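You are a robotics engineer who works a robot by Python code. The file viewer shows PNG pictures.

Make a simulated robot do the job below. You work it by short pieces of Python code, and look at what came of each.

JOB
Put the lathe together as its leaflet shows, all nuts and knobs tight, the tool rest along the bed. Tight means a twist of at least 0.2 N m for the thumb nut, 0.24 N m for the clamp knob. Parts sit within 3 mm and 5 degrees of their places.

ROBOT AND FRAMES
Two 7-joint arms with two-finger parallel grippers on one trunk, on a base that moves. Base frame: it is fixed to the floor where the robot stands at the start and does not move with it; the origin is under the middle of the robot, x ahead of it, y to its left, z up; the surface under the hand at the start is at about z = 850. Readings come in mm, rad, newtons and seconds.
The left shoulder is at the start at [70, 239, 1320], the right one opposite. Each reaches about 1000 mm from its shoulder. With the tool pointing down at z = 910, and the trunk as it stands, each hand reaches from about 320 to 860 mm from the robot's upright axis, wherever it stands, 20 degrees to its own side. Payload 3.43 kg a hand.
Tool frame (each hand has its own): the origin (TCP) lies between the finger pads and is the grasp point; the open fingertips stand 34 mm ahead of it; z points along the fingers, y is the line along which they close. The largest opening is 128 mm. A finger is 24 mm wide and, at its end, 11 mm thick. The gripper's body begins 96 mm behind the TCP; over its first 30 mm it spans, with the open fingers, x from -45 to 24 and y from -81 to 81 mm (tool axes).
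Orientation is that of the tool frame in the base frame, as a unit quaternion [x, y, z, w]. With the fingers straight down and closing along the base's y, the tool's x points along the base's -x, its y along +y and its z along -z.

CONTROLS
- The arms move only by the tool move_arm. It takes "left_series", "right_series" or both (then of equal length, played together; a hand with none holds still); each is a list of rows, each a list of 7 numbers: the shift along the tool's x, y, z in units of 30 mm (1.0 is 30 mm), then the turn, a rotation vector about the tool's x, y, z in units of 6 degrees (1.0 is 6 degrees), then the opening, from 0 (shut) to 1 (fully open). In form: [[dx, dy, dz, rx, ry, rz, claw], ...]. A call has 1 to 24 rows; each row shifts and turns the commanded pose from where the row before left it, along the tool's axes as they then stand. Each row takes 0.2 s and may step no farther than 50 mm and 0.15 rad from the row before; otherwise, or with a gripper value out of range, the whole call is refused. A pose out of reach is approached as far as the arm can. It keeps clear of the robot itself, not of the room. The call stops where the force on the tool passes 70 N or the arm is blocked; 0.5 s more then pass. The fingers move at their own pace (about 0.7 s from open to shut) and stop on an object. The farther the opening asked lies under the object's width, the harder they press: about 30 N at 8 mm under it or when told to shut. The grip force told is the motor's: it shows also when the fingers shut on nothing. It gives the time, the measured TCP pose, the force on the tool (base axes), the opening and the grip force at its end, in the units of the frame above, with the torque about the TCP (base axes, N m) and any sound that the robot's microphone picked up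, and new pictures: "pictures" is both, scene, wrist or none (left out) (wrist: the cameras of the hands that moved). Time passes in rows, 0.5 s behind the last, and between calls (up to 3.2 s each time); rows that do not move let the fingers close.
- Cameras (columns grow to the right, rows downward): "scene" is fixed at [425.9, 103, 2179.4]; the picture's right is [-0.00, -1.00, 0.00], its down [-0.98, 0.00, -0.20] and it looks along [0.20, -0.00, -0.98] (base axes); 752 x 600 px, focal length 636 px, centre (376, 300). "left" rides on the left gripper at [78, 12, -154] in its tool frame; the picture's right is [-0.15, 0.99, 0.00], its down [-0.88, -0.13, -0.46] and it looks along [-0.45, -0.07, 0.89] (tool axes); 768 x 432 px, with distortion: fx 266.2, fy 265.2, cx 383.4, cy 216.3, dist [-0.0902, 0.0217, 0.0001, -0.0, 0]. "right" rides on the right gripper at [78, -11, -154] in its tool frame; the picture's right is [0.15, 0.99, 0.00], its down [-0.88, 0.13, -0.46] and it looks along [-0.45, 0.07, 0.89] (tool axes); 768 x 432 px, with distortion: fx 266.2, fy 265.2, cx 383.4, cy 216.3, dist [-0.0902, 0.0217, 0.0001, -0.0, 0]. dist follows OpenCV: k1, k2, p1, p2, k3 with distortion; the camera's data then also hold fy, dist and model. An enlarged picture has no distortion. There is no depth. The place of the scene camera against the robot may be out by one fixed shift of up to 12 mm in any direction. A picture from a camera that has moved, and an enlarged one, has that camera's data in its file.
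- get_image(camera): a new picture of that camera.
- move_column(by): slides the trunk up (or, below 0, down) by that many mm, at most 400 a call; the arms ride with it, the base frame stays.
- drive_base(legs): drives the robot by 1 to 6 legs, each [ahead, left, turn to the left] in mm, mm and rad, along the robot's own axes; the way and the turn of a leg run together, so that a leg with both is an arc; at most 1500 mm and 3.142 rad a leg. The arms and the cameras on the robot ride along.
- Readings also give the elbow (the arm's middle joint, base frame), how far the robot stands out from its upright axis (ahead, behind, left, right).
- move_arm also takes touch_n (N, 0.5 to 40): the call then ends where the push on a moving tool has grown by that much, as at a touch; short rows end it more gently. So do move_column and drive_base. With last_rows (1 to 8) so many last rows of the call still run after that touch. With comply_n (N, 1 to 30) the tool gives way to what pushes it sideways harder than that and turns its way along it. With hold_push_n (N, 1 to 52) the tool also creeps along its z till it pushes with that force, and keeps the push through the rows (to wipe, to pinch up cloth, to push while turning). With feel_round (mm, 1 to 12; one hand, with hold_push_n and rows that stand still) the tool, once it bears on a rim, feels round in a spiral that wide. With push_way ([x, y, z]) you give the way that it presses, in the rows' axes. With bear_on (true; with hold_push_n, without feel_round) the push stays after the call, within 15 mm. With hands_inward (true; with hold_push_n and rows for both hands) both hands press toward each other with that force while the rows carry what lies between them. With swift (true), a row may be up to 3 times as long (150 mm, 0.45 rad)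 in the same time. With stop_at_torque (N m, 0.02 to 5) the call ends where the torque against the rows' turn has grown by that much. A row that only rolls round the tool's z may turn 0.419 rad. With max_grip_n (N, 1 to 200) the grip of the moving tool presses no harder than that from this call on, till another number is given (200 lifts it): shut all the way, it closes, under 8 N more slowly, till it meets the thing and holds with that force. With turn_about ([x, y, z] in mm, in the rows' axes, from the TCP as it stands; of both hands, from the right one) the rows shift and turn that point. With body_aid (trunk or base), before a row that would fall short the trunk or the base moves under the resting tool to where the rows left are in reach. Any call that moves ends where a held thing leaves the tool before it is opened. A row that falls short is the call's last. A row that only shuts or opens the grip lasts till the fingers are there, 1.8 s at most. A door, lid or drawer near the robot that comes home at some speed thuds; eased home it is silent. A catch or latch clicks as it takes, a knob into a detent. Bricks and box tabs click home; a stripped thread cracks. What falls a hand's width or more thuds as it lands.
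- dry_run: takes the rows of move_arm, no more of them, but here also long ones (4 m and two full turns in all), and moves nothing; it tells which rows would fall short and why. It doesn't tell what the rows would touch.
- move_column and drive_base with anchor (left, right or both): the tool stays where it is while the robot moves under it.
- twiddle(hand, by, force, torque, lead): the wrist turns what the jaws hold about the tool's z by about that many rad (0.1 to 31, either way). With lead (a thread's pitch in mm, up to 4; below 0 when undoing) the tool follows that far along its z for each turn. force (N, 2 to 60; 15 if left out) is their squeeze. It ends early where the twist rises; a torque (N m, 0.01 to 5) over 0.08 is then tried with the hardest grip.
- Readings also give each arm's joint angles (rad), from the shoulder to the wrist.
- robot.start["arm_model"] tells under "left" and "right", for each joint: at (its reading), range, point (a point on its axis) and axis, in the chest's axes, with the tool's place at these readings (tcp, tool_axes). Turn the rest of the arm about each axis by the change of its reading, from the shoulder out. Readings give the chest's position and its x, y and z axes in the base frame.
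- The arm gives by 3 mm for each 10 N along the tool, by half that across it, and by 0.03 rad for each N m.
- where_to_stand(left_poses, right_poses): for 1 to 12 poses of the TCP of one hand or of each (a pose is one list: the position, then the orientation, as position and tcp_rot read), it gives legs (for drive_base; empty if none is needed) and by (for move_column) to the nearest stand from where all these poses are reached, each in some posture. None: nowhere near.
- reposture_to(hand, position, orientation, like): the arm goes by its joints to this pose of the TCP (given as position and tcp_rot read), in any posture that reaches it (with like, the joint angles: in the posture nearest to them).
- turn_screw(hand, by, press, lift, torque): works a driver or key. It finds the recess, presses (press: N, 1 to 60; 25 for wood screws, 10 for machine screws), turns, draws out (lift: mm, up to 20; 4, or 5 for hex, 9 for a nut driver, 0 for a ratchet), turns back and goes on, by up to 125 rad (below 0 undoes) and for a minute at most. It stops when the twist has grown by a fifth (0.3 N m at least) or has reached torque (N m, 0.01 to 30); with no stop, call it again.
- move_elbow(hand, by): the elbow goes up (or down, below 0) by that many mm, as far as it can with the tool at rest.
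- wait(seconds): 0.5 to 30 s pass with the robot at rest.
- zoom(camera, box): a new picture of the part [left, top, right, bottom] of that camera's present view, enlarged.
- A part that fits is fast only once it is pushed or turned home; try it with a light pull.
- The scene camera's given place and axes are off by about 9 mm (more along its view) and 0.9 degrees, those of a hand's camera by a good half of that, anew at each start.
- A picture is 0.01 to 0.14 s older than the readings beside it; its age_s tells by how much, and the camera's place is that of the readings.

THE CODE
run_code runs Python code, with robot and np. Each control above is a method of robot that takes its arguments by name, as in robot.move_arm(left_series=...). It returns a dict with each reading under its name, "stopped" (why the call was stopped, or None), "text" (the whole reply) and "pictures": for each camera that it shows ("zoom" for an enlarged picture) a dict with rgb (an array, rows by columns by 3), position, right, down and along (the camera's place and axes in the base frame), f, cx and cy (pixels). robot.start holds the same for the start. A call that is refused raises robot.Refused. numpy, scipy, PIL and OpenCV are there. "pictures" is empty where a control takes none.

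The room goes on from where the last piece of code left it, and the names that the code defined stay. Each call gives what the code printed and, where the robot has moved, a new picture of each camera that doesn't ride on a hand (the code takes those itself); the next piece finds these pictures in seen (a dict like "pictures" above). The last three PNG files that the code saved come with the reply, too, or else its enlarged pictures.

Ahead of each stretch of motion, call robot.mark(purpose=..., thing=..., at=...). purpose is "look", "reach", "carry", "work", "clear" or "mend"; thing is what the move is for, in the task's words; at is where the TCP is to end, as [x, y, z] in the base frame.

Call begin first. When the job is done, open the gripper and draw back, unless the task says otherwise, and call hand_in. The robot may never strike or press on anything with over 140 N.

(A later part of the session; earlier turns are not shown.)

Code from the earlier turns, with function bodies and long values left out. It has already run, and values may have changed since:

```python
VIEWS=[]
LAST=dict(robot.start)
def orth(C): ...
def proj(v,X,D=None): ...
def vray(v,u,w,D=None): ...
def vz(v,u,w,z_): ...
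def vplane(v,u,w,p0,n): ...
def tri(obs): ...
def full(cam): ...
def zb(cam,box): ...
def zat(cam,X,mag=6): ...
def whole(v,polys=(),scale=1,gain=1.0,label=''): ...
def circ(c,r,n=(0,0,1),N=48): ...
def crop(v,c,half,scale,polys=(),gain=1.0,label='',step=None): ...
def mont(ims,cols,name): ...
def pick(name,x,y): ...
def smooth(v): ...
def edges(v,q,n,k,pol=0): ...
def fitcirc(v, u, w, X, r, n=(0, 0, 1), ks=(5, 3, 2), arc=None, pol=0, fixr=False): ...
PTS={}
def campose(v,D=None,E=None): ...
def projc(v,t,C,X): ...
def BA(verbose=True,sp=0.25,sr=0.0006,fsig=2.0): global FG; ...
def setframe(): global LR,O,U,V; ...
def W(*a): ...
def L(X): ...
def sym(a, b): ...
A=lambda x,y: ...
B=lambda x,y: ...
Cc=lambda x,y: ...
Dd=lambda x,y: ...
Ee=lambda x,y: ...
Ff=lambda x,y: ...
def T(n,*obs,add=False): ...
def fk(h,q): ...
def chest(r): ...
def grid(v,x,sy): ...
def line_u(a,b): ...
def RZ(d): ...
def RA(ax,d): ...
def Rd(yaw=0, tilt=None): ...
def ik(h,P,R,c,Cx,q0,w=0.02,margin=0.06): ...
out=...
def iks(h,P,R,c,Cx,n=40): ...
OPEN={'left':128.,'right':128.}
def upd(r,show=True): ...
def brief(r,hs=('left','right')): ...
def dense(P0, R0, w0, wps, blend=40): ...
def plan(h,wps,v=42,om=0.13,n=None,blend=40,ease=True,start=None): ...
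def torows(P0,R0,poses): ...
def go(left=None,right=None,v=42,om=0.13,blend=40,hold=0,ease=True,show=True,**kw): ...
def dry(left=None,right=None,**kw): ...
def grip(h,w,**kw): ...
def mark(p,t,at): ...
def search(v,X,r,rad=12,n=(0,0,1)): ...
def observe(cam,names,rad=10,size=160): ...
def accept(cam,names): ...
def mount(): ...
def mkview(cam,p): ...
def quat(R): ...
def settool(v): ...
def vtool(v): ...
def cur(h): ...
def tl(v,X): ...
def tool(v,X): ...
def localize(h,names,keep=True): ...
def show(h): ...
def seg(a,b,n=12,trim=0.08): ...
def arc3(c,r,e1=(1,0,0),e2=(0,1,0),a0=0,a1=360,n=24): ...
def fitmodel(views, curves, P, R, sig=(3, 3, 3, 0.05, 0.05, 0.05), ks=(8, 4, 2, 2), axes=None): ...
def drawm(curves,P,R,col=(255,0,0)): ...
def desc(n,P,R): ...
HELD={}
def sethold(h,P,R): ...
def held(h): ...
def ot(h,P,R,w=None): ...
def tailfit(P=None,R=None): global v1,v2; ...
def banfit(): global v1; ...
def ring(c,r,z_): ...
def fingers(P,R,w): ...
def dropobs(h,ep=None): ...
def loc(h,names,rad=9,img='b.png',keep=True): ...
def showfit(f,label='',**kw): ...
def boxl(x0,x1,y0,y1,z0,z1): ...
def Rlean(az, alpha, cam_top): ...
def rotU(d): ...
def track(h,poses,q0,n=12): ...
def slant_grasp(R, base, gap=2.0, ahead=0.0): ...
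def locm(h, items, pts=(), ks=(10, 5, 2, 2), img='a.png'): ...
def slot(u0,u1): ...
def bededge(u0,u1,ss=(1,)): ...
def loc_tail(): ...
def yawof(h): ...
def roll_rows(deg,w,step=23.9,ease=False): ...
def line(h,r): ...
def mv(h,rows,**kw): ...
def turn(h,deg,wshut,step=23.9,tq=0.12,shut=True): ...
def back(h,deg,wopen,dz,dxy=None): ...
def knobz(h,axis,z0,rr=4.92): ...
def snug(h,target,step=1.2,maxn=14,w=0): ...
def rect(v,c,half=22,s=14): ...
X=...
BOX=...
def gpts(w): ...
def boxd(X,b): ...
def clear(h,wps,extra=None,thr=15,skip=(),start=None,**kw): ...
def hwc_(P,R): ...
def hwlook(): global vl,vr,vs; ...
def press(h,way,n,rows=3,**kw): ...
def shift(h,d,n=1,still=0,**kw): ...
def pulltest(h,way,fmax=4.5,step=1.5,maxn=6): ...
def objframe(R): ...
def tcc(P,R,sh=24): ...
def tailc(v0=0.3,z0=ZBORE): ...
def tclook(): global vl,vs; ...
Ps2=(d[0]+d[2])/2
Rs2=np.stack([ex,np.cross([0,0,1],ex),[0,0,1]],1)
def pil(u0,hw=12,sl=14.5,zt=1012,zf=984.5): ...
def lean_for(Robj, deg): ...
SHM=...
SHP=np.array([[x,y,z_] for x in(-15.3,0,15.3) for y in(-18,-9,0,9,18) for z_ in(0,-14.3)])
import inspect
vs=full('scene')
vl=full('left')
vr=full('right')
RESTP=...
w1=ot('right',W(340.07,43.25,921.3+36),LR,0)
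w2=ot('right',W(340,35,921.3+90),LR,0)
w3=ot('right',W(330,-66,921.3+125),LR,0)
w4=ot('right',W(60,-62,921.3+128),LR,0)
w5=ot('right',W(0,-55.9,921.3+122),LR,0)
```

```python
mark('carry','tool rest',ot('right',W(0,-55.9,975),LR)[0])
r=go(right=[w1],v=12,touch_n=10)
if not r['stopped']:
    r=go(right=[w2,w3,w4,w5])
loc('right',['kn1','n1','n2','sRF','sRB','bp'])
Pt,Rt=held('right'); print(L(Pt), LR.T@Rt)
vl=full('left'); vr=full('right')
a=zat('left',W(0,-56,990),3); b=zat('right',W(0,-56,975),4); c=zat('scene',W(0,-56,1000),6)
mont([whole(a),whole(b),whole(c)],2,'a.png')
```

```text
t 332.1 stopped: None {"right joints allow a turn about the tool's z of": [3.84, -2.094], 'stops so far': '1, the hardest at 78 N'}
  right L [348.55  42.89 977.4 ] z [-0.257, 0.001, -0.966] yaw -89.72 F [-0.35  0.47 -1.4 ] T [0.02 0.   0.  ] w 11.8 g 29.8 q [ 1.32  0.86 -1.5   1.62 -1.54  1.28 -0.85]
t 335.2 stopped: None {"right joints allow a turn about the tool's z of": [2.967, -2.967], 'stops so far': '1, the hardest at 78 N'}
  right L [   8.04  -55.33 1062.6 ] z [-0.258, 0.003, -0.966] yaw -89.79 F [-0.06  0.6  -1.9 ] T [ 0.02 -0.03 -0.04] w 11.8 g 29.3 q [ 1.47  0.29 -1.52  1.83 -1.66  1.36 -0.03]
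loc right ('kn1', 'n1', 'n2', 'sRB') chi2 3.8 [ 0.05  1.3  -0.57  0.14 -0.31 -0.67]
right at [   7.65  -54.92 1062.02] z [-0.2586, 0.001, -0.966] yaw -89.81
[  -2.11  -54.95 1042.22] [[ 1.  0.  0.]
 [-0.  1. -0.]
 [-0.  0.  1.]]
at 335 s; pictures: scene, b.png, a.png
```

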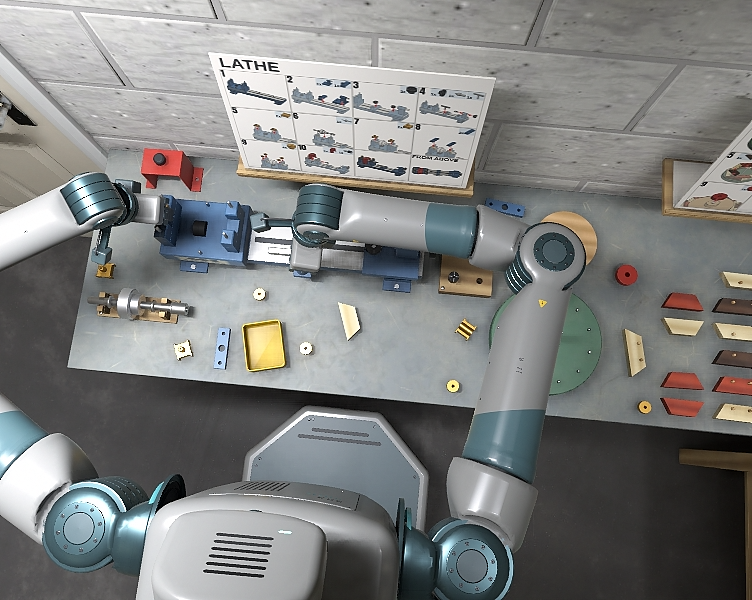

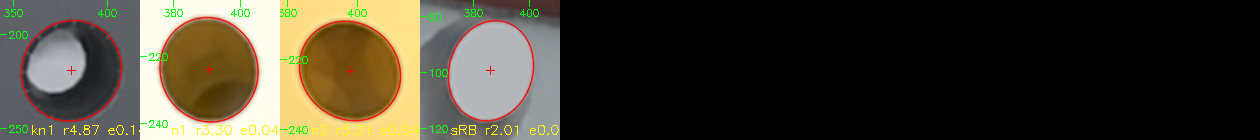

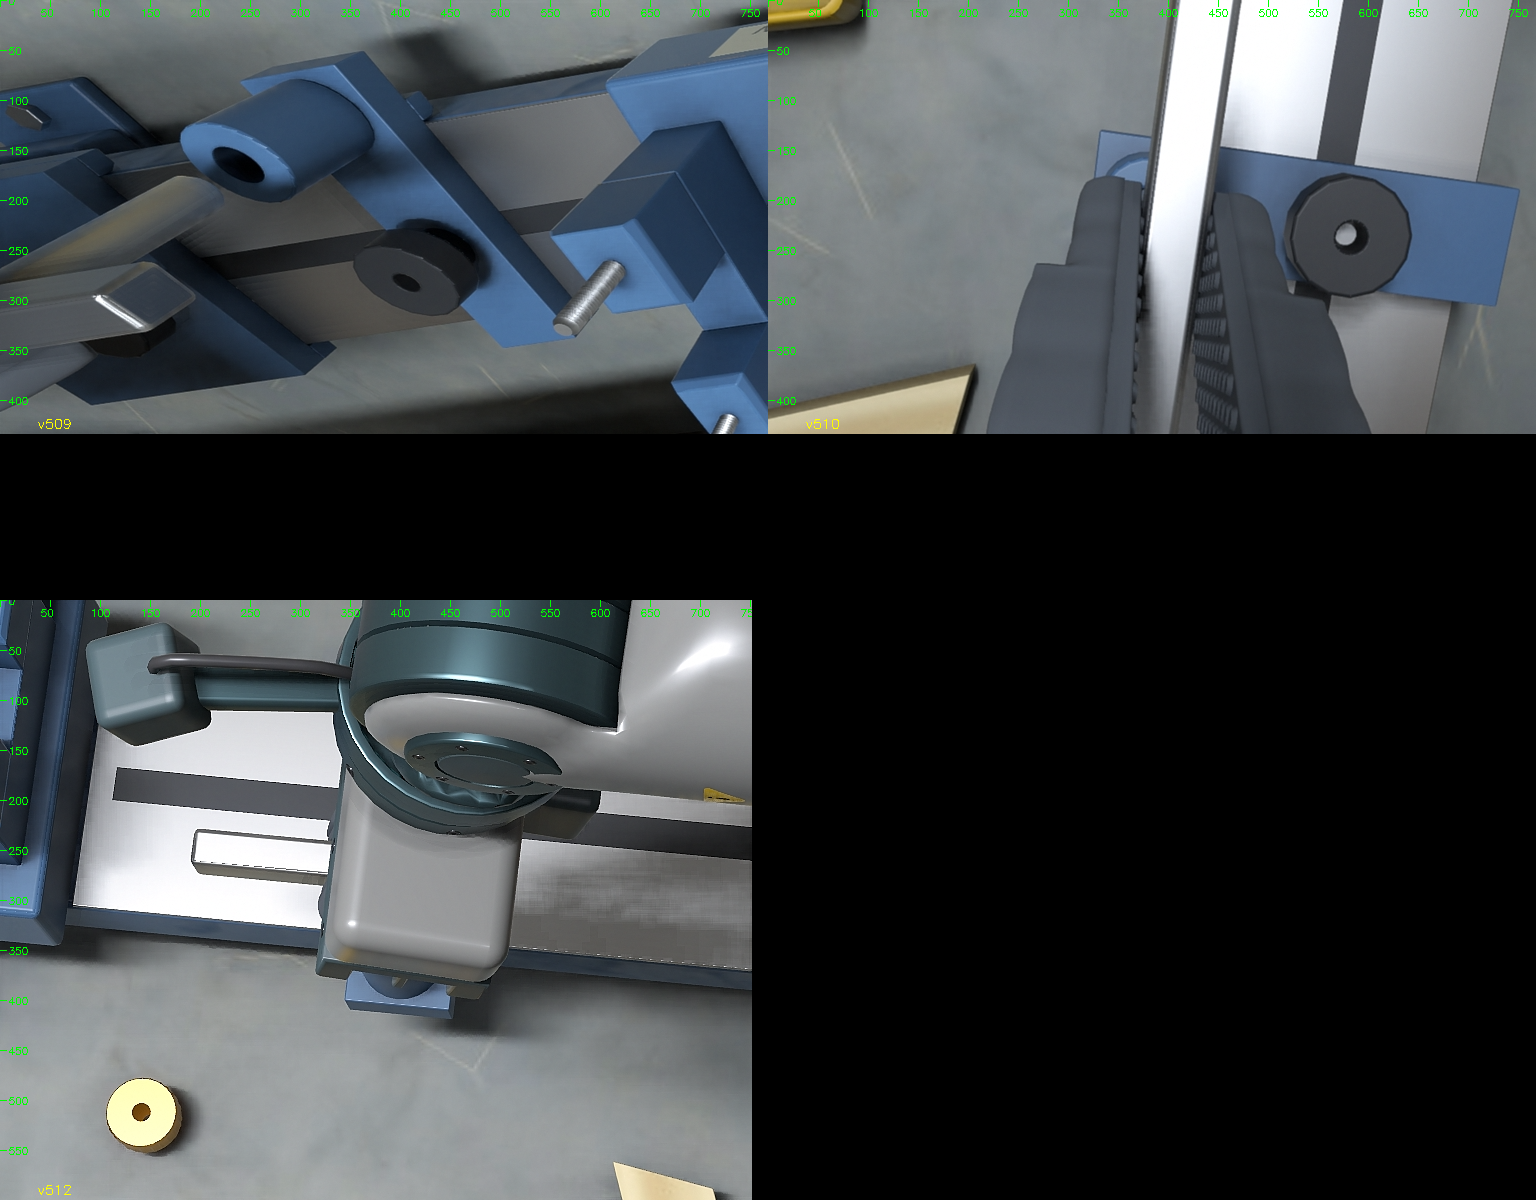

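```python
loc('left',['n1','kn1','sRF','sRB','sLF','us1'])
def restc(P,R,ln=60):
    out=[]
    for z_ in (0,-12.5):
        out.append((np.array([[-50,-6,z_],[50,-6,z_],[50,6,z_],[-50,6,z_],[-50,-6,z_]],float)@R.T+P,(255,0,0)))
    for z_ in (-12.5,-12.5-ln+1): out.append((circ(P+R[:,2]*z_,6,R[:,2]),(0,255,0)))
    return out
Pt,Rt=held('right')
post=[(circ(W(0,-55.9,958.7),6.3),(255,255,0)),(circ(W(0,-55.9,958.7),14),(255,255,0))]
a=zat('left',W(0,-56,975),6); a2=zat('left',W(-30,-56,1035),6); b=zat('right',W(-40,-56,1040),5); b2=zat('right',W(30,-56,1040),5)
pl=restc(Pt,Rt)+post
mont([whole(a,pl,gain=1.3),whole(a2,pl,gain=1.3),whole(b,pl),whole(b2,pl)],2,'a.png')
print(L(PTS['bp']))
```

```text
loc left ('n1', 'sRF', 'sRB', 'sLF', 'us1') chi2 2.9 [ 0.57  0.61  0.2  -0.74 -0.46 -0.17]
left at [-274.27   -7.1  1051.27] z [0.0077, 0.2603, -0.9655] yaw -0.04
[-379.33  -87.    906.64]
at 335 s; pictures: b.png, a.png
```

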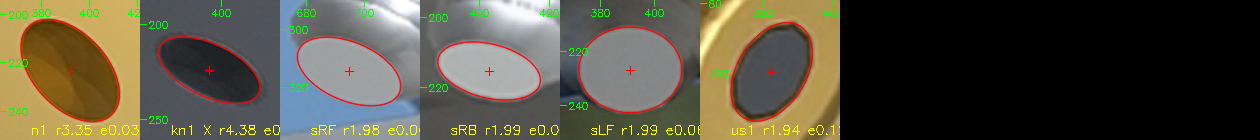

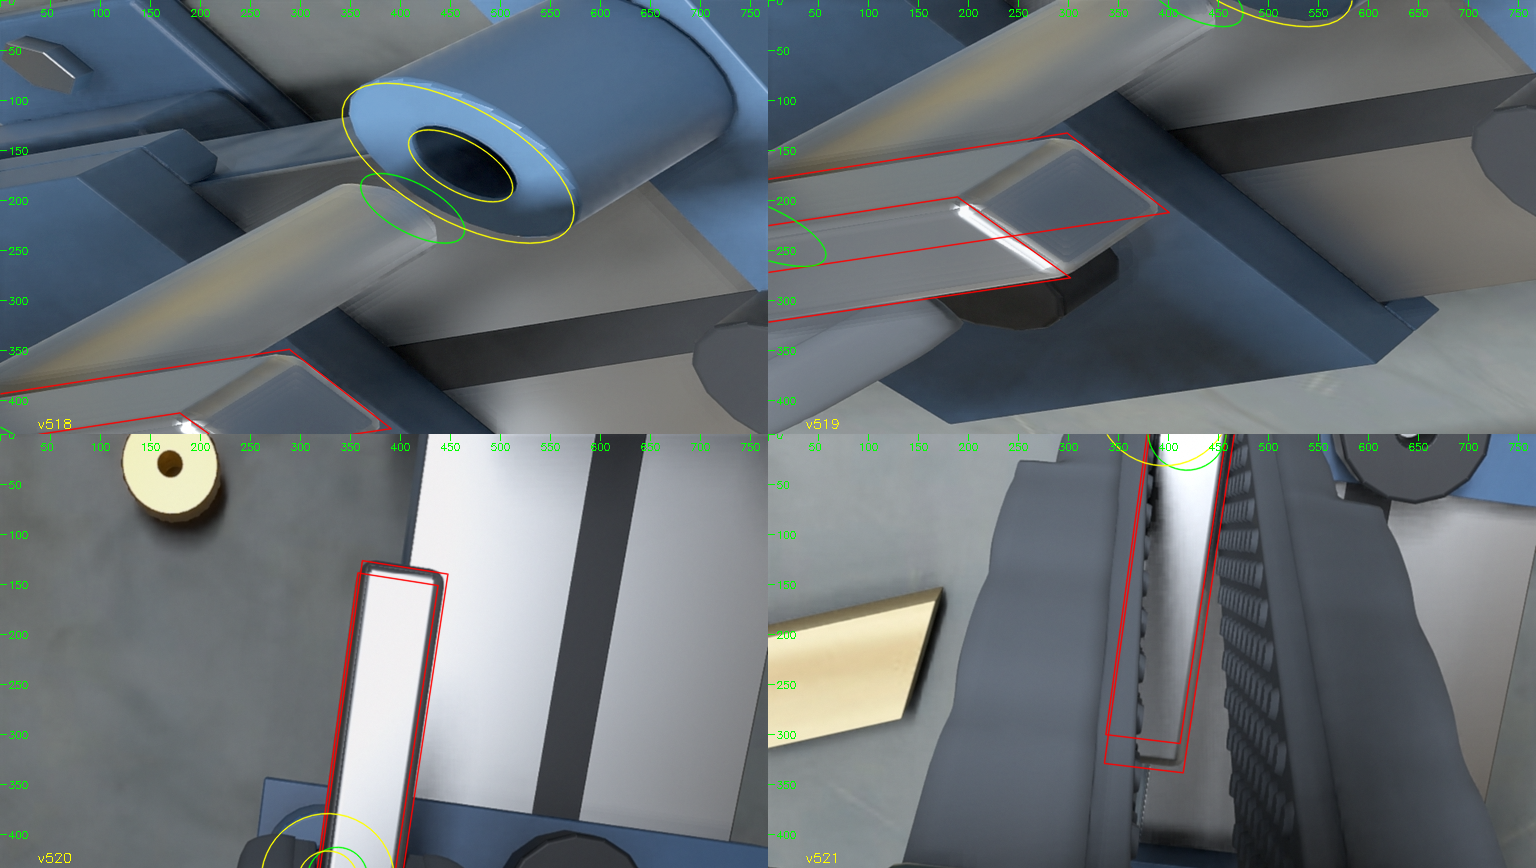

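```python
Pt,Rt=held('right')
sethold('right',Pt-0.45*V,Rt)
w=ot('right',W(0,-55.9,1029.7),LR,0)
r=go(right=[w],v=8)
loc('right',['kn1','n1','n2','sRB'])
loc('left',['n1','sRF','sRB','sLF','us1'])
Pt,Rt=held('right'); print(L(Pt))
pl=restc(Pt,Rt,55)+post
a=zat('left',W(0,-56,965),6); b=zat('right',W(-5,-56,958),6); 
mont([whole(a,pl,gain=1.3),whole(a,gain=1.3),whole(b,pl),whole(b)],2,'a.png')
```

```text
t 336.8 stopped: None {"right joints allow a turn about the tool's z of": [3.142, -2.793], 'stops so far': '1, the hardest at 78 N'}
  right L [  10.13  -56.11 1049.6 ] z [-0.255, -0.008, -0.967] yaw -89.88 F [-0.12  0.19 -1.8 ] T [ 0.02 -0.01  0.01] w 11.8 g 30.3 q [ 1.45  0.29 -1.53  1.83 -1.66  1.35 -0.04]
loc right ('kn1', 'n1', 'n2') chi2 3.9 [-0.   -1.29 -1.16  0.74 -0.23  0.37]
right at [  11.01  -55.2  1050.93] z [-0.2555, -0.0083, -0.9668] yaw -89.92
loc left ('n1', 'sRF', 'sRB', 'sLF', 'us1') chi2 3.0 [ 0.5   0.69  0.24 -0.71 -0.49 -0.12]
left at [-274.63   -6.98 1050.9 ] z [0.0079, 0.2602, -0.9655] yaw -0.04
[   1.32  -55.88 1031.1 ]
at 337 s; pictures: scene, b.png, a.png
```

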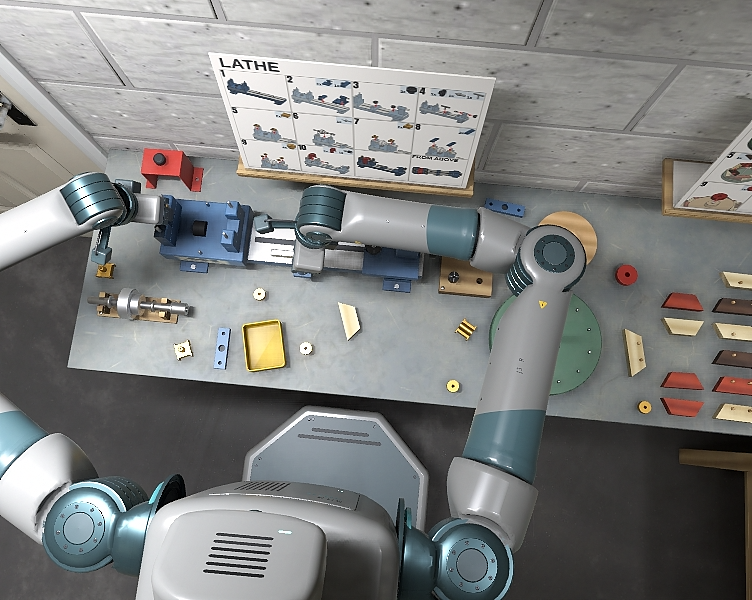

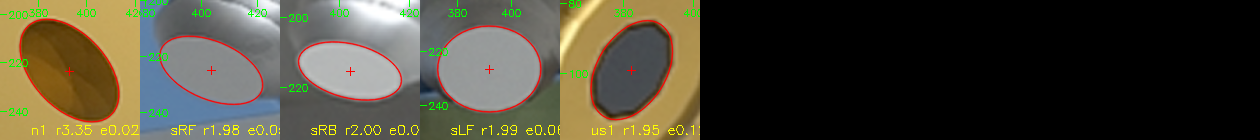

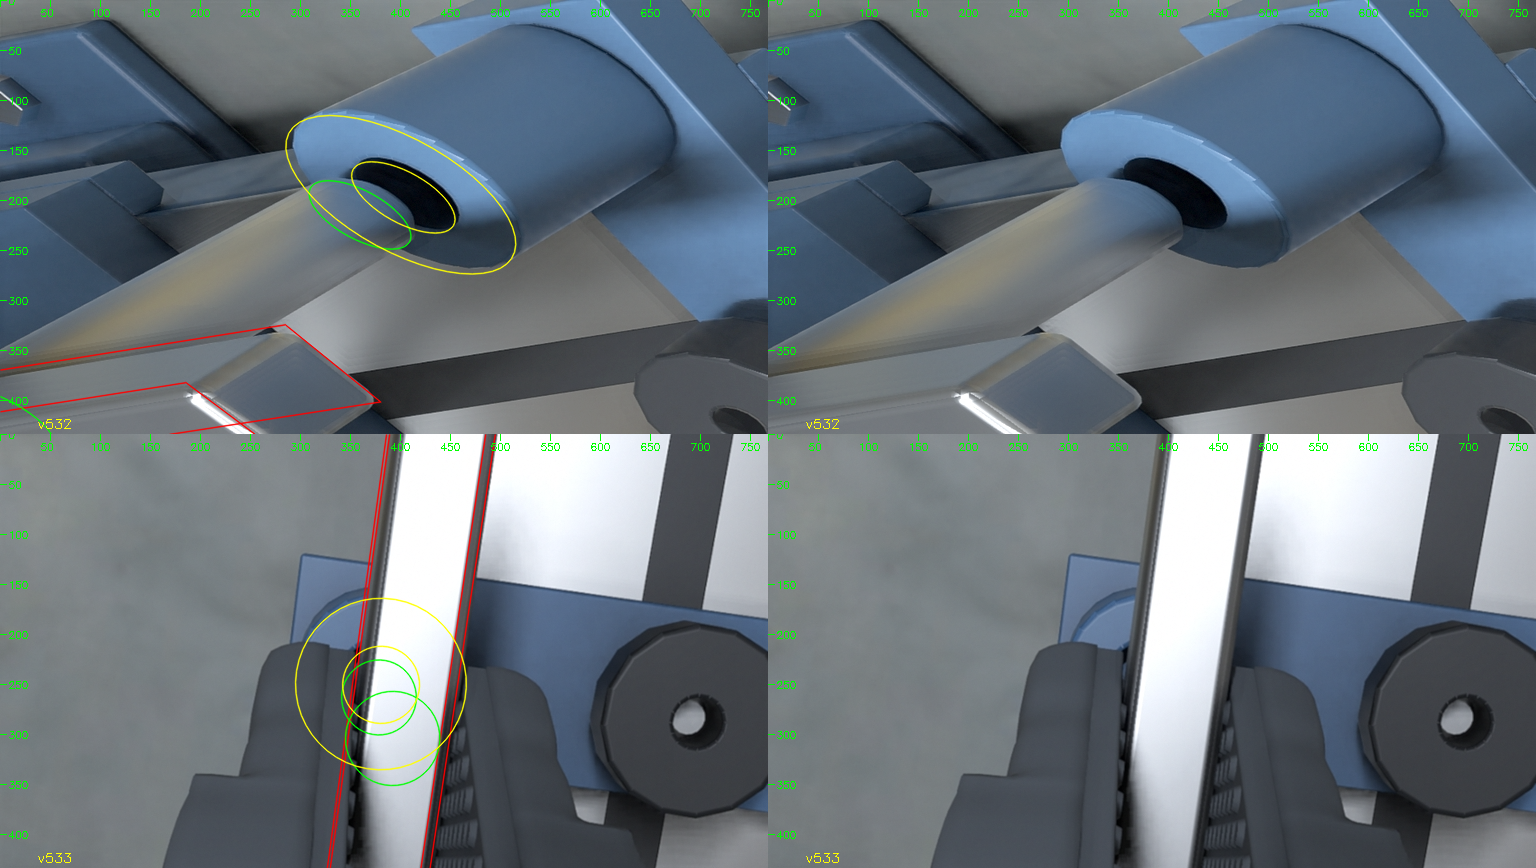

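```python
mark('carry','tool rest',ot('right',W(0,-55.9,1005),LR)[0])
Pt,Rt=held('right')
w1=ot('right',W(-0.7,-56.0,1028.5),LR,0); w2=ot('right',W(-0.7,-56.0,985),LR,0)
r=go(right=[w1,w2],v=4,blend=1,touch_n=5)
print(L(held('right')[0]))
```

```text
t 339.9 stopped: stopped in row 13 (right hand): the force on the tool changed by as much as was asked; the commanded pose now lies on the row's line, as far along as the tool got {"right joints allow a turn about the tool's z of": [3.142, -2.967], 'stops so far': '1, the hardest at 78 N', 'stopped in row 13 (right hand)': "the force on the tool changed by as much as was asked; the commanded pose now lies on the row's line, as far along as the tool got"}
  right L [  10.03  -56.12 1010.3 ] z [-0.264, -0.003, -0.965] yaw -89.76 F [ 0.32 -0.17  0.1 ] T [-0.04  0.04  0.02] w 11.8 g 30.3 q [ 1.4   0.29 -1.56  1.82 -1.73  1.3  -0.05]
[  0.6  -57.08 990.85]
at 340 s; pictures: scene
```

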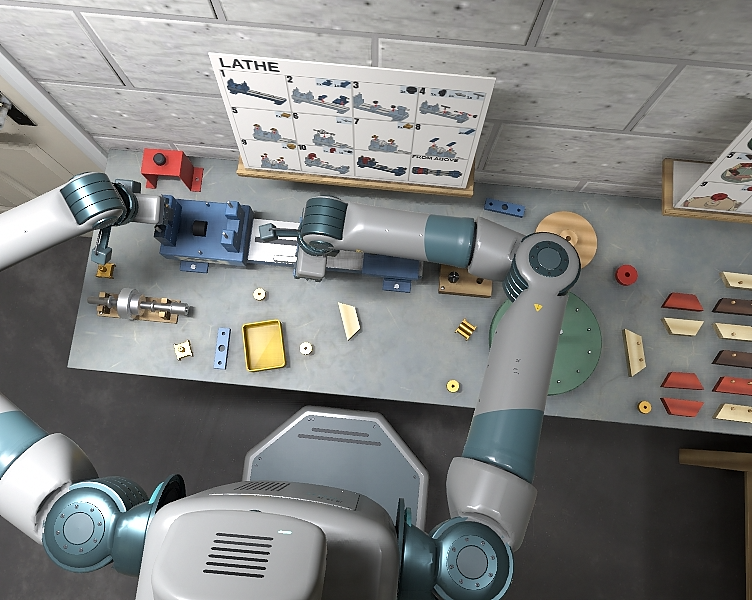

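```python
mark('work','tool rest',cur('right')[0])
r=press('right',(0,0,-1),12,rows=5)
loc('right',['kn1','n1','n2','sRB','sRF'])
Pt,Rt=held('right'); print(L(Pt),LR.T@Rt)
pl=restc(Pt,Rt,55)+post
a=zat('left',W(-10,-56,975),4); b=zat('right',W(-25,-56,990),3); 
mont([whole(a,pl,gain=1.3),whole(b,pl)],2,'a.png')
```

```text
t 341.1 yaw -89.9 L [  10.27  -56.5  1010.2 ] F [ 1.02 -1.1  11.5 ] Tz -0.01 w 11.8 g 31  
    {} [-0.01, -0.34, 7.54]
loc right ('kn1', 'n1', 'n2') chi2 2.6 [ 0.11 -0.43  0.38  0.36 -0.26  0.57]
right at [  10.29  -56.22 1011.17] z [-0.2654, -0.0002, -0.9641] yaw -89.84
[  0.4  -56.72 991.44] [[ 1.    0.    0.01]
 [-0.    1.   -0.  ]
 [-0.01  0.    1.  ]]
at 341 s; pictures: scene, b.png, a.png
```

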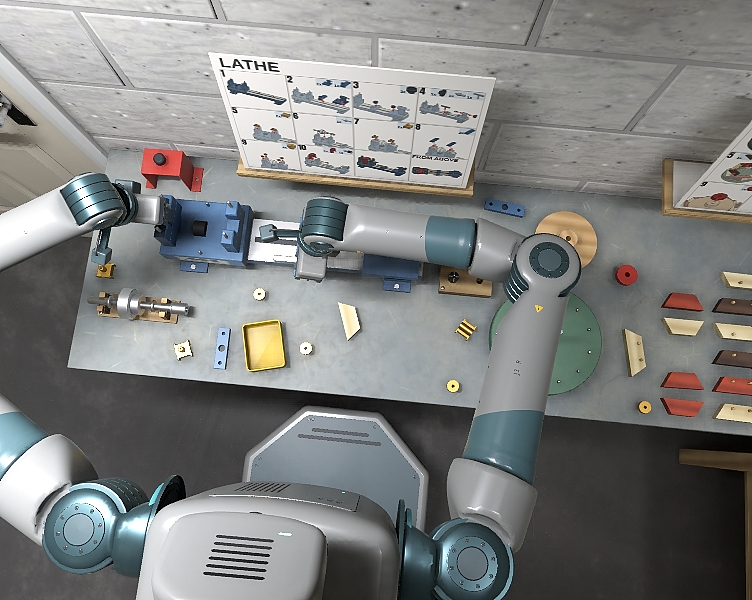

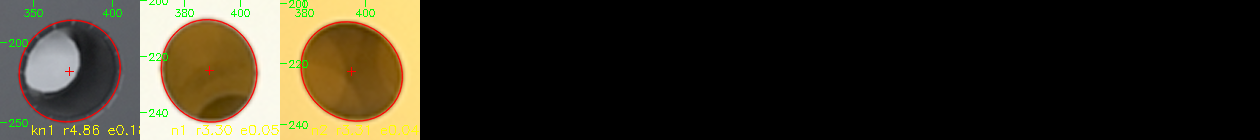

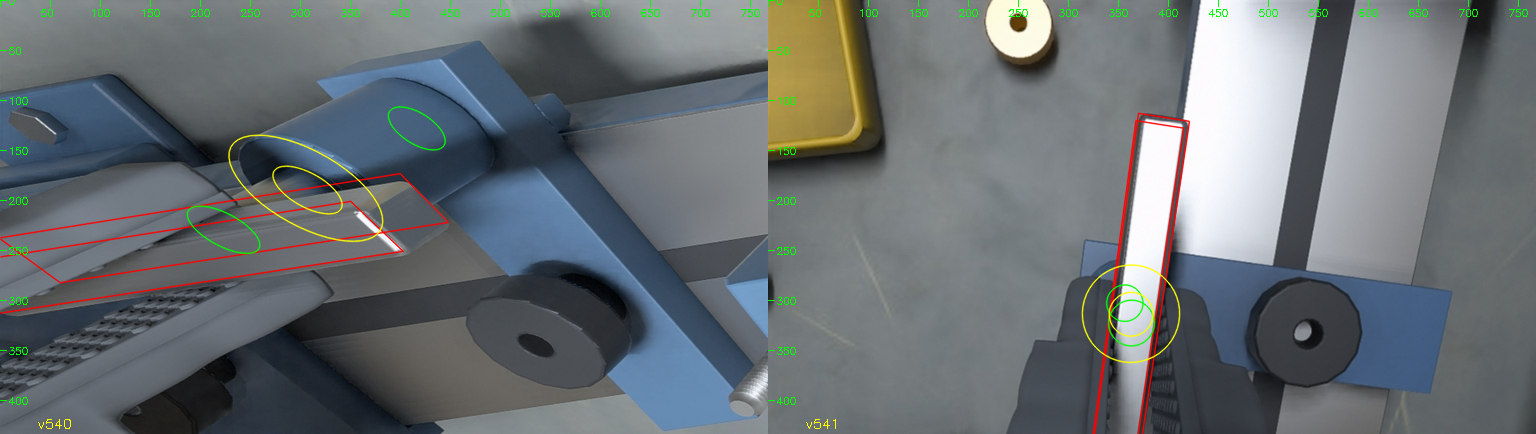

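```python
BOX['restin']=(-50,50,-62,-50,978,992); BOX['reststem2']=(-6,6,-62,-50,959,979)
loc('left',['n1','sRF','sRB','sLF','sLB','us1'])
Ps,Rs_=held('left'); print(L(Ps),LR.T@Rs_)
print(type(SHM),len(SHM),SHP.shape, L(Ps2), LR.T@Rs2)
a=zat('left',Ps,6)
pp=[(c,(0,255,0)) for c in pil(-270)]
mont([whole(a,drawm(SHM,Ps,Rs_)+pp,gain=1.6,scale=2)],1,'a.png')
print(LR.T@lean_for(LR,15), LR.T@lean_for(Rs2,15))
```

```text
loc left ('n1', 'sRF', 'sRB', 'sLF', 'sLB', 'us1') chi2 4.5 [ 0.52  0.41  0.13 -0.9  -0.71 -0.21]
left at [-274.44   -7.58 1051.13] z [0.0078, 0.2608, -0.9654] yaw -0.04
[-274.18    0.69 1027.77] [[ 1.    0.   -0.01]
 [-0.    1.    0.  ]
 [ 0.01 -0.    1.  ]]
<class 'list'> 8 (30, 3) [ 348.29 -138.13  862.69] [[ 0.86  0.51  0.  ]
 [-0.51  0.86  0.  ]
 [ 0.    0.    1.  ]]
[[ 0.   -1.    0.  ]
 [-0.97  0.    0.26]
 [-0.26  0.   -0.97]] [[-0.5  -0.86  0.13]
 [-0.83  0.51  0.22]
 [-0.26  0.   -0.97]]
at 341 s; pictures: b.png, a.png
```

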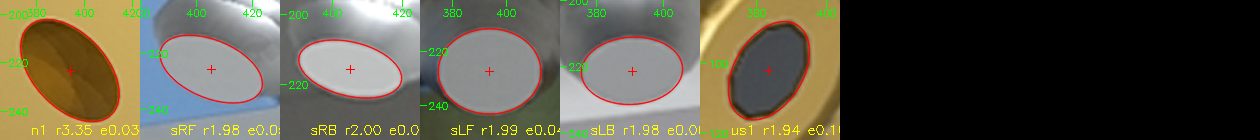

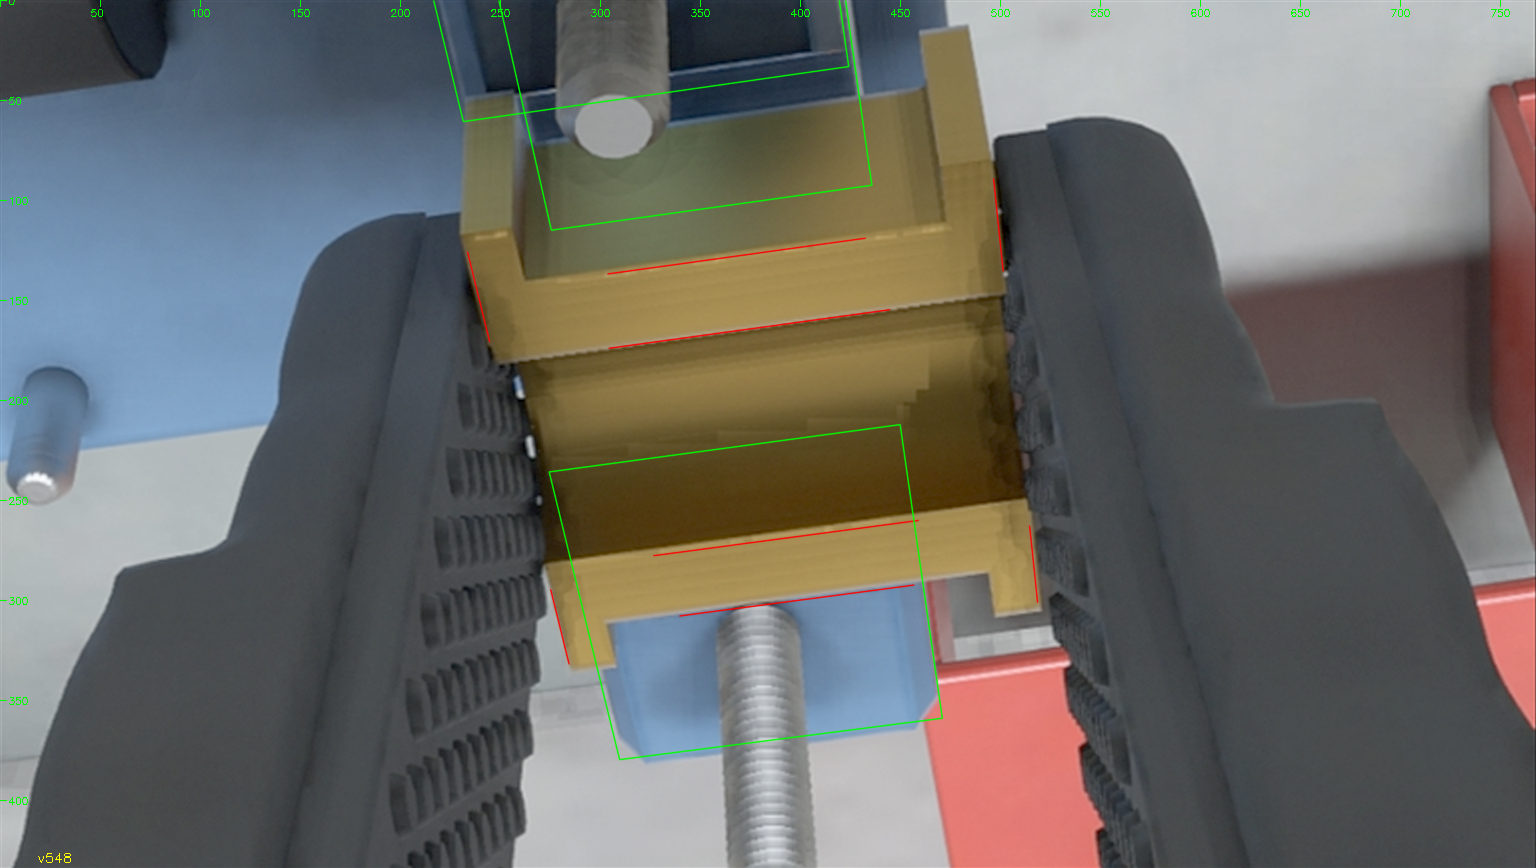

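```python
Rg2=lean_for(Rs2,15); Pg2=Ps2-Rg2@np.array([-1.89,0,24.7])
Pc,Rc=cur('right')
wr=[(Pc+np.array([0,0,50.]),Rc,40),(W(200,-130,1050),orth((Rc+Rg2)/2),48),(Pg2+np.array([0,0,75.]),Rg2,48),(Pg2+np.array([0,0,32.]),Rg2,48)]
clear('right',wr,skip=('restin','reststem2'))
wl=[ot('left',W(-270,0.2,1029.5),LR,0)]
dry(right=wr)
mark('clear','tool rest',wr[0][0])
grip('right',36)
mark('reach','lower shell',Pg2)
r=go(right=wr,left=wl)
loc('left',['n1','sRF','sRB','sLF','sLB','us1'])
Ps,Rs_=held('left'); print(L(Ps),LR.T@Rs_)
loc('right',['n3','c1a','c1b','wd','hole'],img='c.png')
a=zat('left',Ps,6); b=zat('right',Ps2,6); c=zat('scene',W(0,-50,990),4)
mont([whole(a,drawm(SHM,Ps,Rs_)+pp,gain=1.6),whole(b,drawm(SHM,Ps2,Rs2)),whole(c,restc(W(-0.7,-56,991),LR,55))],2,'a.png')
```

```text
clearance []
every row is in reach
t 342.9 stopped: None {"right joints allow a turn about the tool's z of": [3.142, -2.967], 'stops so far': '1, the hardest at 78 N'}
  right L [  10.31  -55.89 1010.2 ] z [-0.262, -0.004, -0.965] yaw -89.94 F [0.15 0.52 0.9 ] T [ 0.03 -0.02 -0.03] w 35.9 g 0.0 q [ 1.4   0.3  -1.56  1.82 -1.73  1.3  -0.05]
t 346.9 stopped: None {"left joints allow a turn about the tool's z of": [4.014, -1.92], "right joints allow a turn about the tool's z of": [4.538, -2.269], 'stops so far': '1, the hardest at 78 N'}
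  left L [-268.74   -8.62 1053.9 ] z [-0.001, 0.258, -0.966] yaw -0.04 F [ 0.11 -0.09 -1.4 ] T [-0.    0.01  0.02] w 30.5 g 29.5 q [ 1.57  1.08 -1.68  2.05  1.3  -1.33  1.01]
  right L [ 342.87 -145.62  912.4 ] z [0.131, 0.225, -0.966] yaw -30.73 F [0.59 0.16 0.4 ] T [-0.02 -0.03 -0.03] w 47.5 g 0.1 q [ 1.37  0.9  -1.95  2.35 -2.29  1.43 -1.01]
loc left ('n1', 'sRF', 'sRB', 'sLF', 'sLB', 'us1') chi2 3.6 [-0.29 -0.5  -1.   -0.26  0.24 -0.83]
left at [-268.4    -8.71 1053.4 ] z [-0.0004, 0.2582, -0.9661] yaw -0.15
[-268.34   -0.51 1030.02] [[ 1.  0.  0.]
 [-0.  1.  0.]
 [-0. -0.  1.]]
loc right ('hole',) chi2 2.4 [ 0.8   0.91  0.48 -0.22  0.47 -0.53]
right at [ 342.65 -145.96  911.69] z [0.1307, 0.2232, -0.966] yaw -30.71
at 347 s; pictures: scene, b.png, c.png, a.png
```

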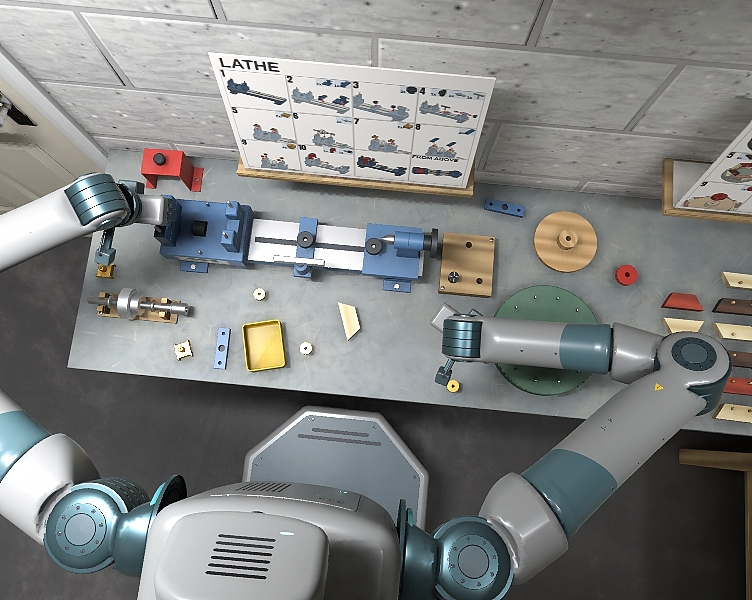

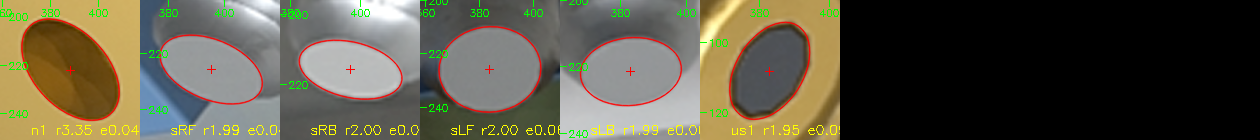

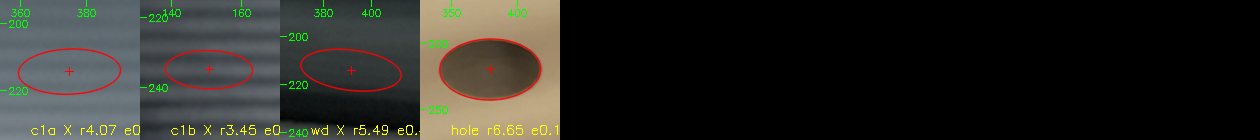

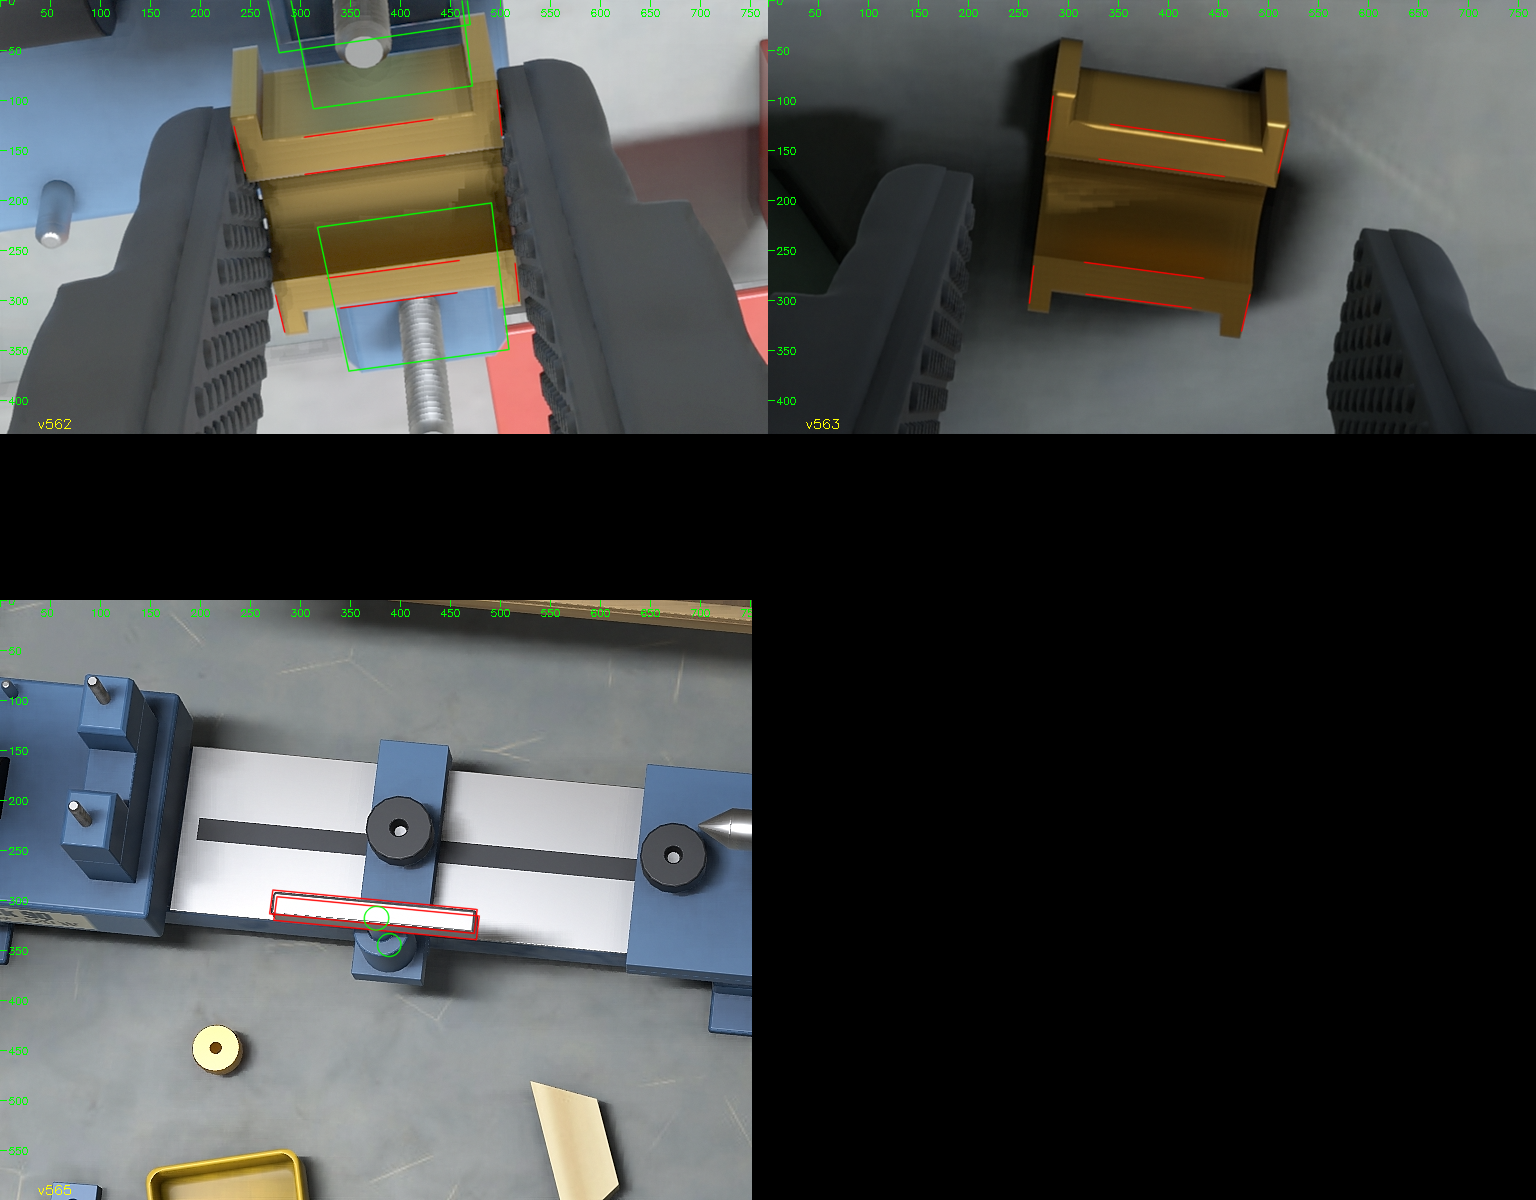

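```python
mark('carry','lower shell',ot('left',W(-270,0.2,998.8),LR)[0])
wl=[ot('left',W(-269.8,0.1,1028.5),LR,0),ot('left',W(-269.8,0.1,997.3),LR,0)]
wr=[(Pg2,Rg2,46)]
r=go(left=wl,right=wr,v=4,blend=1,touch_n=5)
print(L(held('left')[0]))
loc('left',['n1','sRF','sRB','sLF','sLB','us1'])
Ps,Rs_=held('left'); print(L(Ps))
a=zat('left',Ps,6); b=zat('right',Ps2,6)
mont([whole(a,drawm(SHM,Ps,Rs_)+pp,gain=1.6),whole(b,drawm(SHM,Ps2,Rs2))],2,'a.png')
```

```text
t 349.2 stopped: None {"left joints allow a turn about the tool's z of": [4.014, -1.92], "right joints allow a turn about the tool's z of": [4.712, -2.269], 'stops so far': '1, the hardest at 78 N'}
  left L [-270.61   -7.1  1021.5 ] z [0.002, 0.264, -0.965] yaw 0.10 F [ 3.1  -0.78  1.8 ] T [-0.02 -0.12 -0.1 ] w 30.5 g 30.3 q [ 1.51  1.08 -1.69  2.04  1.24 -1.28  1.02]
  right L [ 344.65 -144.33  886.9 ] z [0.13, 0.223, -0.966] yaw -30.72 F [ 0.18 -0.79  0.3 ] T [ 0.02 -0.02 -0.01] w 45.4 g 0.0 q [ 1.32  0.89 -1.96  2.31 -2.33  1.4  -1.02]
[-270.69    0.88  998.94]
loc left ('n1', 'sRF', 'sRB', 'sLF', 'sLB', 'us1') chi2 3.8 [-0.91 -0.76  0.09 -0.77 -0.23 -0.38]
left at [-270.36   -8.11 1021.99] z [0.0016, 0.2656, -0.9641] yaw 0.22
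[-270.27    0.27  998.67]
at 349 s; pictures: scene, b.png, a.png
```

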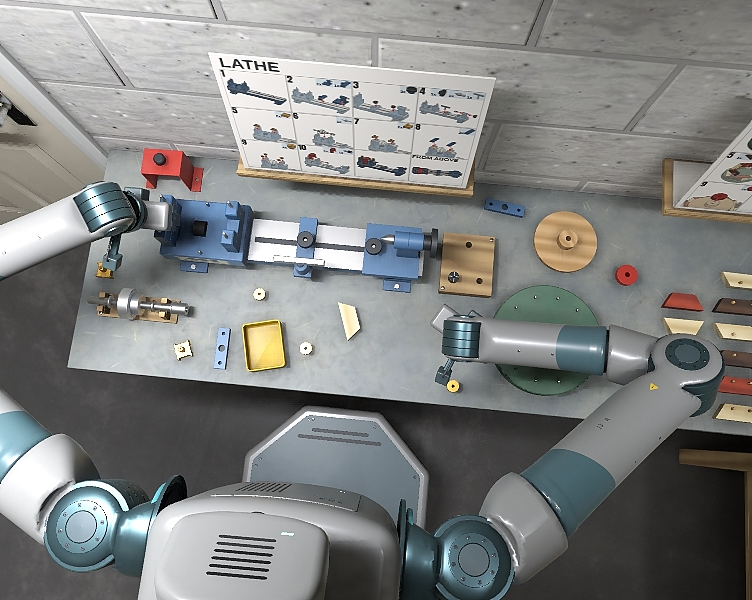

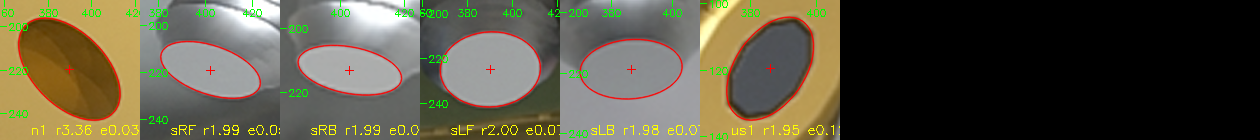

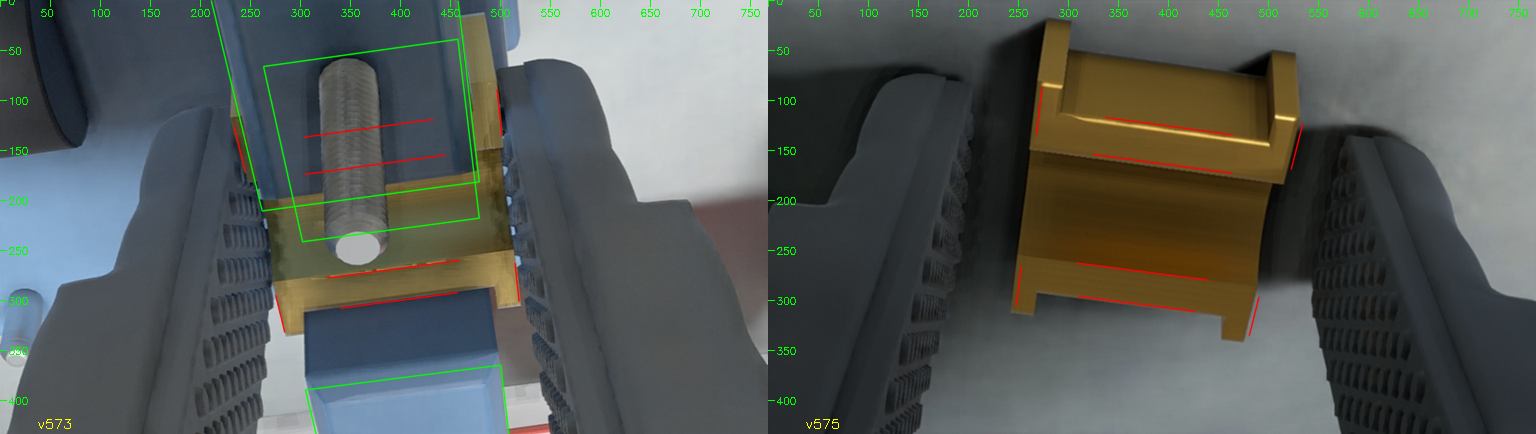

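```python
a=zb('scene',[80,275,205,335])
b=zb('scene',[288,110,352,161]); c=zb('scene',[240,135,304,186]); d=zb('scene',[288,135,352,186]); e=zb('scene',[400,148,472,190])
mont([whole(a,scale=2)],1,'a.png')
mont([whole(b),whole(c),whole(d),whole(e)],2,'b.png')
vsp=a
print([ (k,v['cam'],v['epoch']) for k,v in list(VIEWS.items())[:5]], len(VIEWS))
# which earlier hand views saw the spindle?
X=W(-335,-155,905); out=[]
for k,v in VIEWS.items():
    if v['cam']=='scene': continue
    try:
        q=proj(v,X)[0] if np.ndim(proj(v,X))>1 else proj(v,X)
    except Exception as ex: continue
    H_,W_=v['rgb'].shape[:2]
    t,C=campose(v) if True else None
    if 30<q[0]<W_-30 and 20<q[1]<H_-20: out.append((k,v['cam'],v['epoch'],round(v['f']),np.round(q).tolist(),np.round(L(v['t0'])).tolist()))
for o in out: print(o)
```

```text
Traceback (most recent call last):
  File "code120", line 6, in <module>
    print([ (k,v['cam'],v['epoch']) for k,v in list(VIEWS.items())[:5]], len(VIEWS))
                                                    ^^^^^^^^^^^
AttributeError: 'list' object has no attribute 'items'
at 349 s; pictures: a.png, b.png
```

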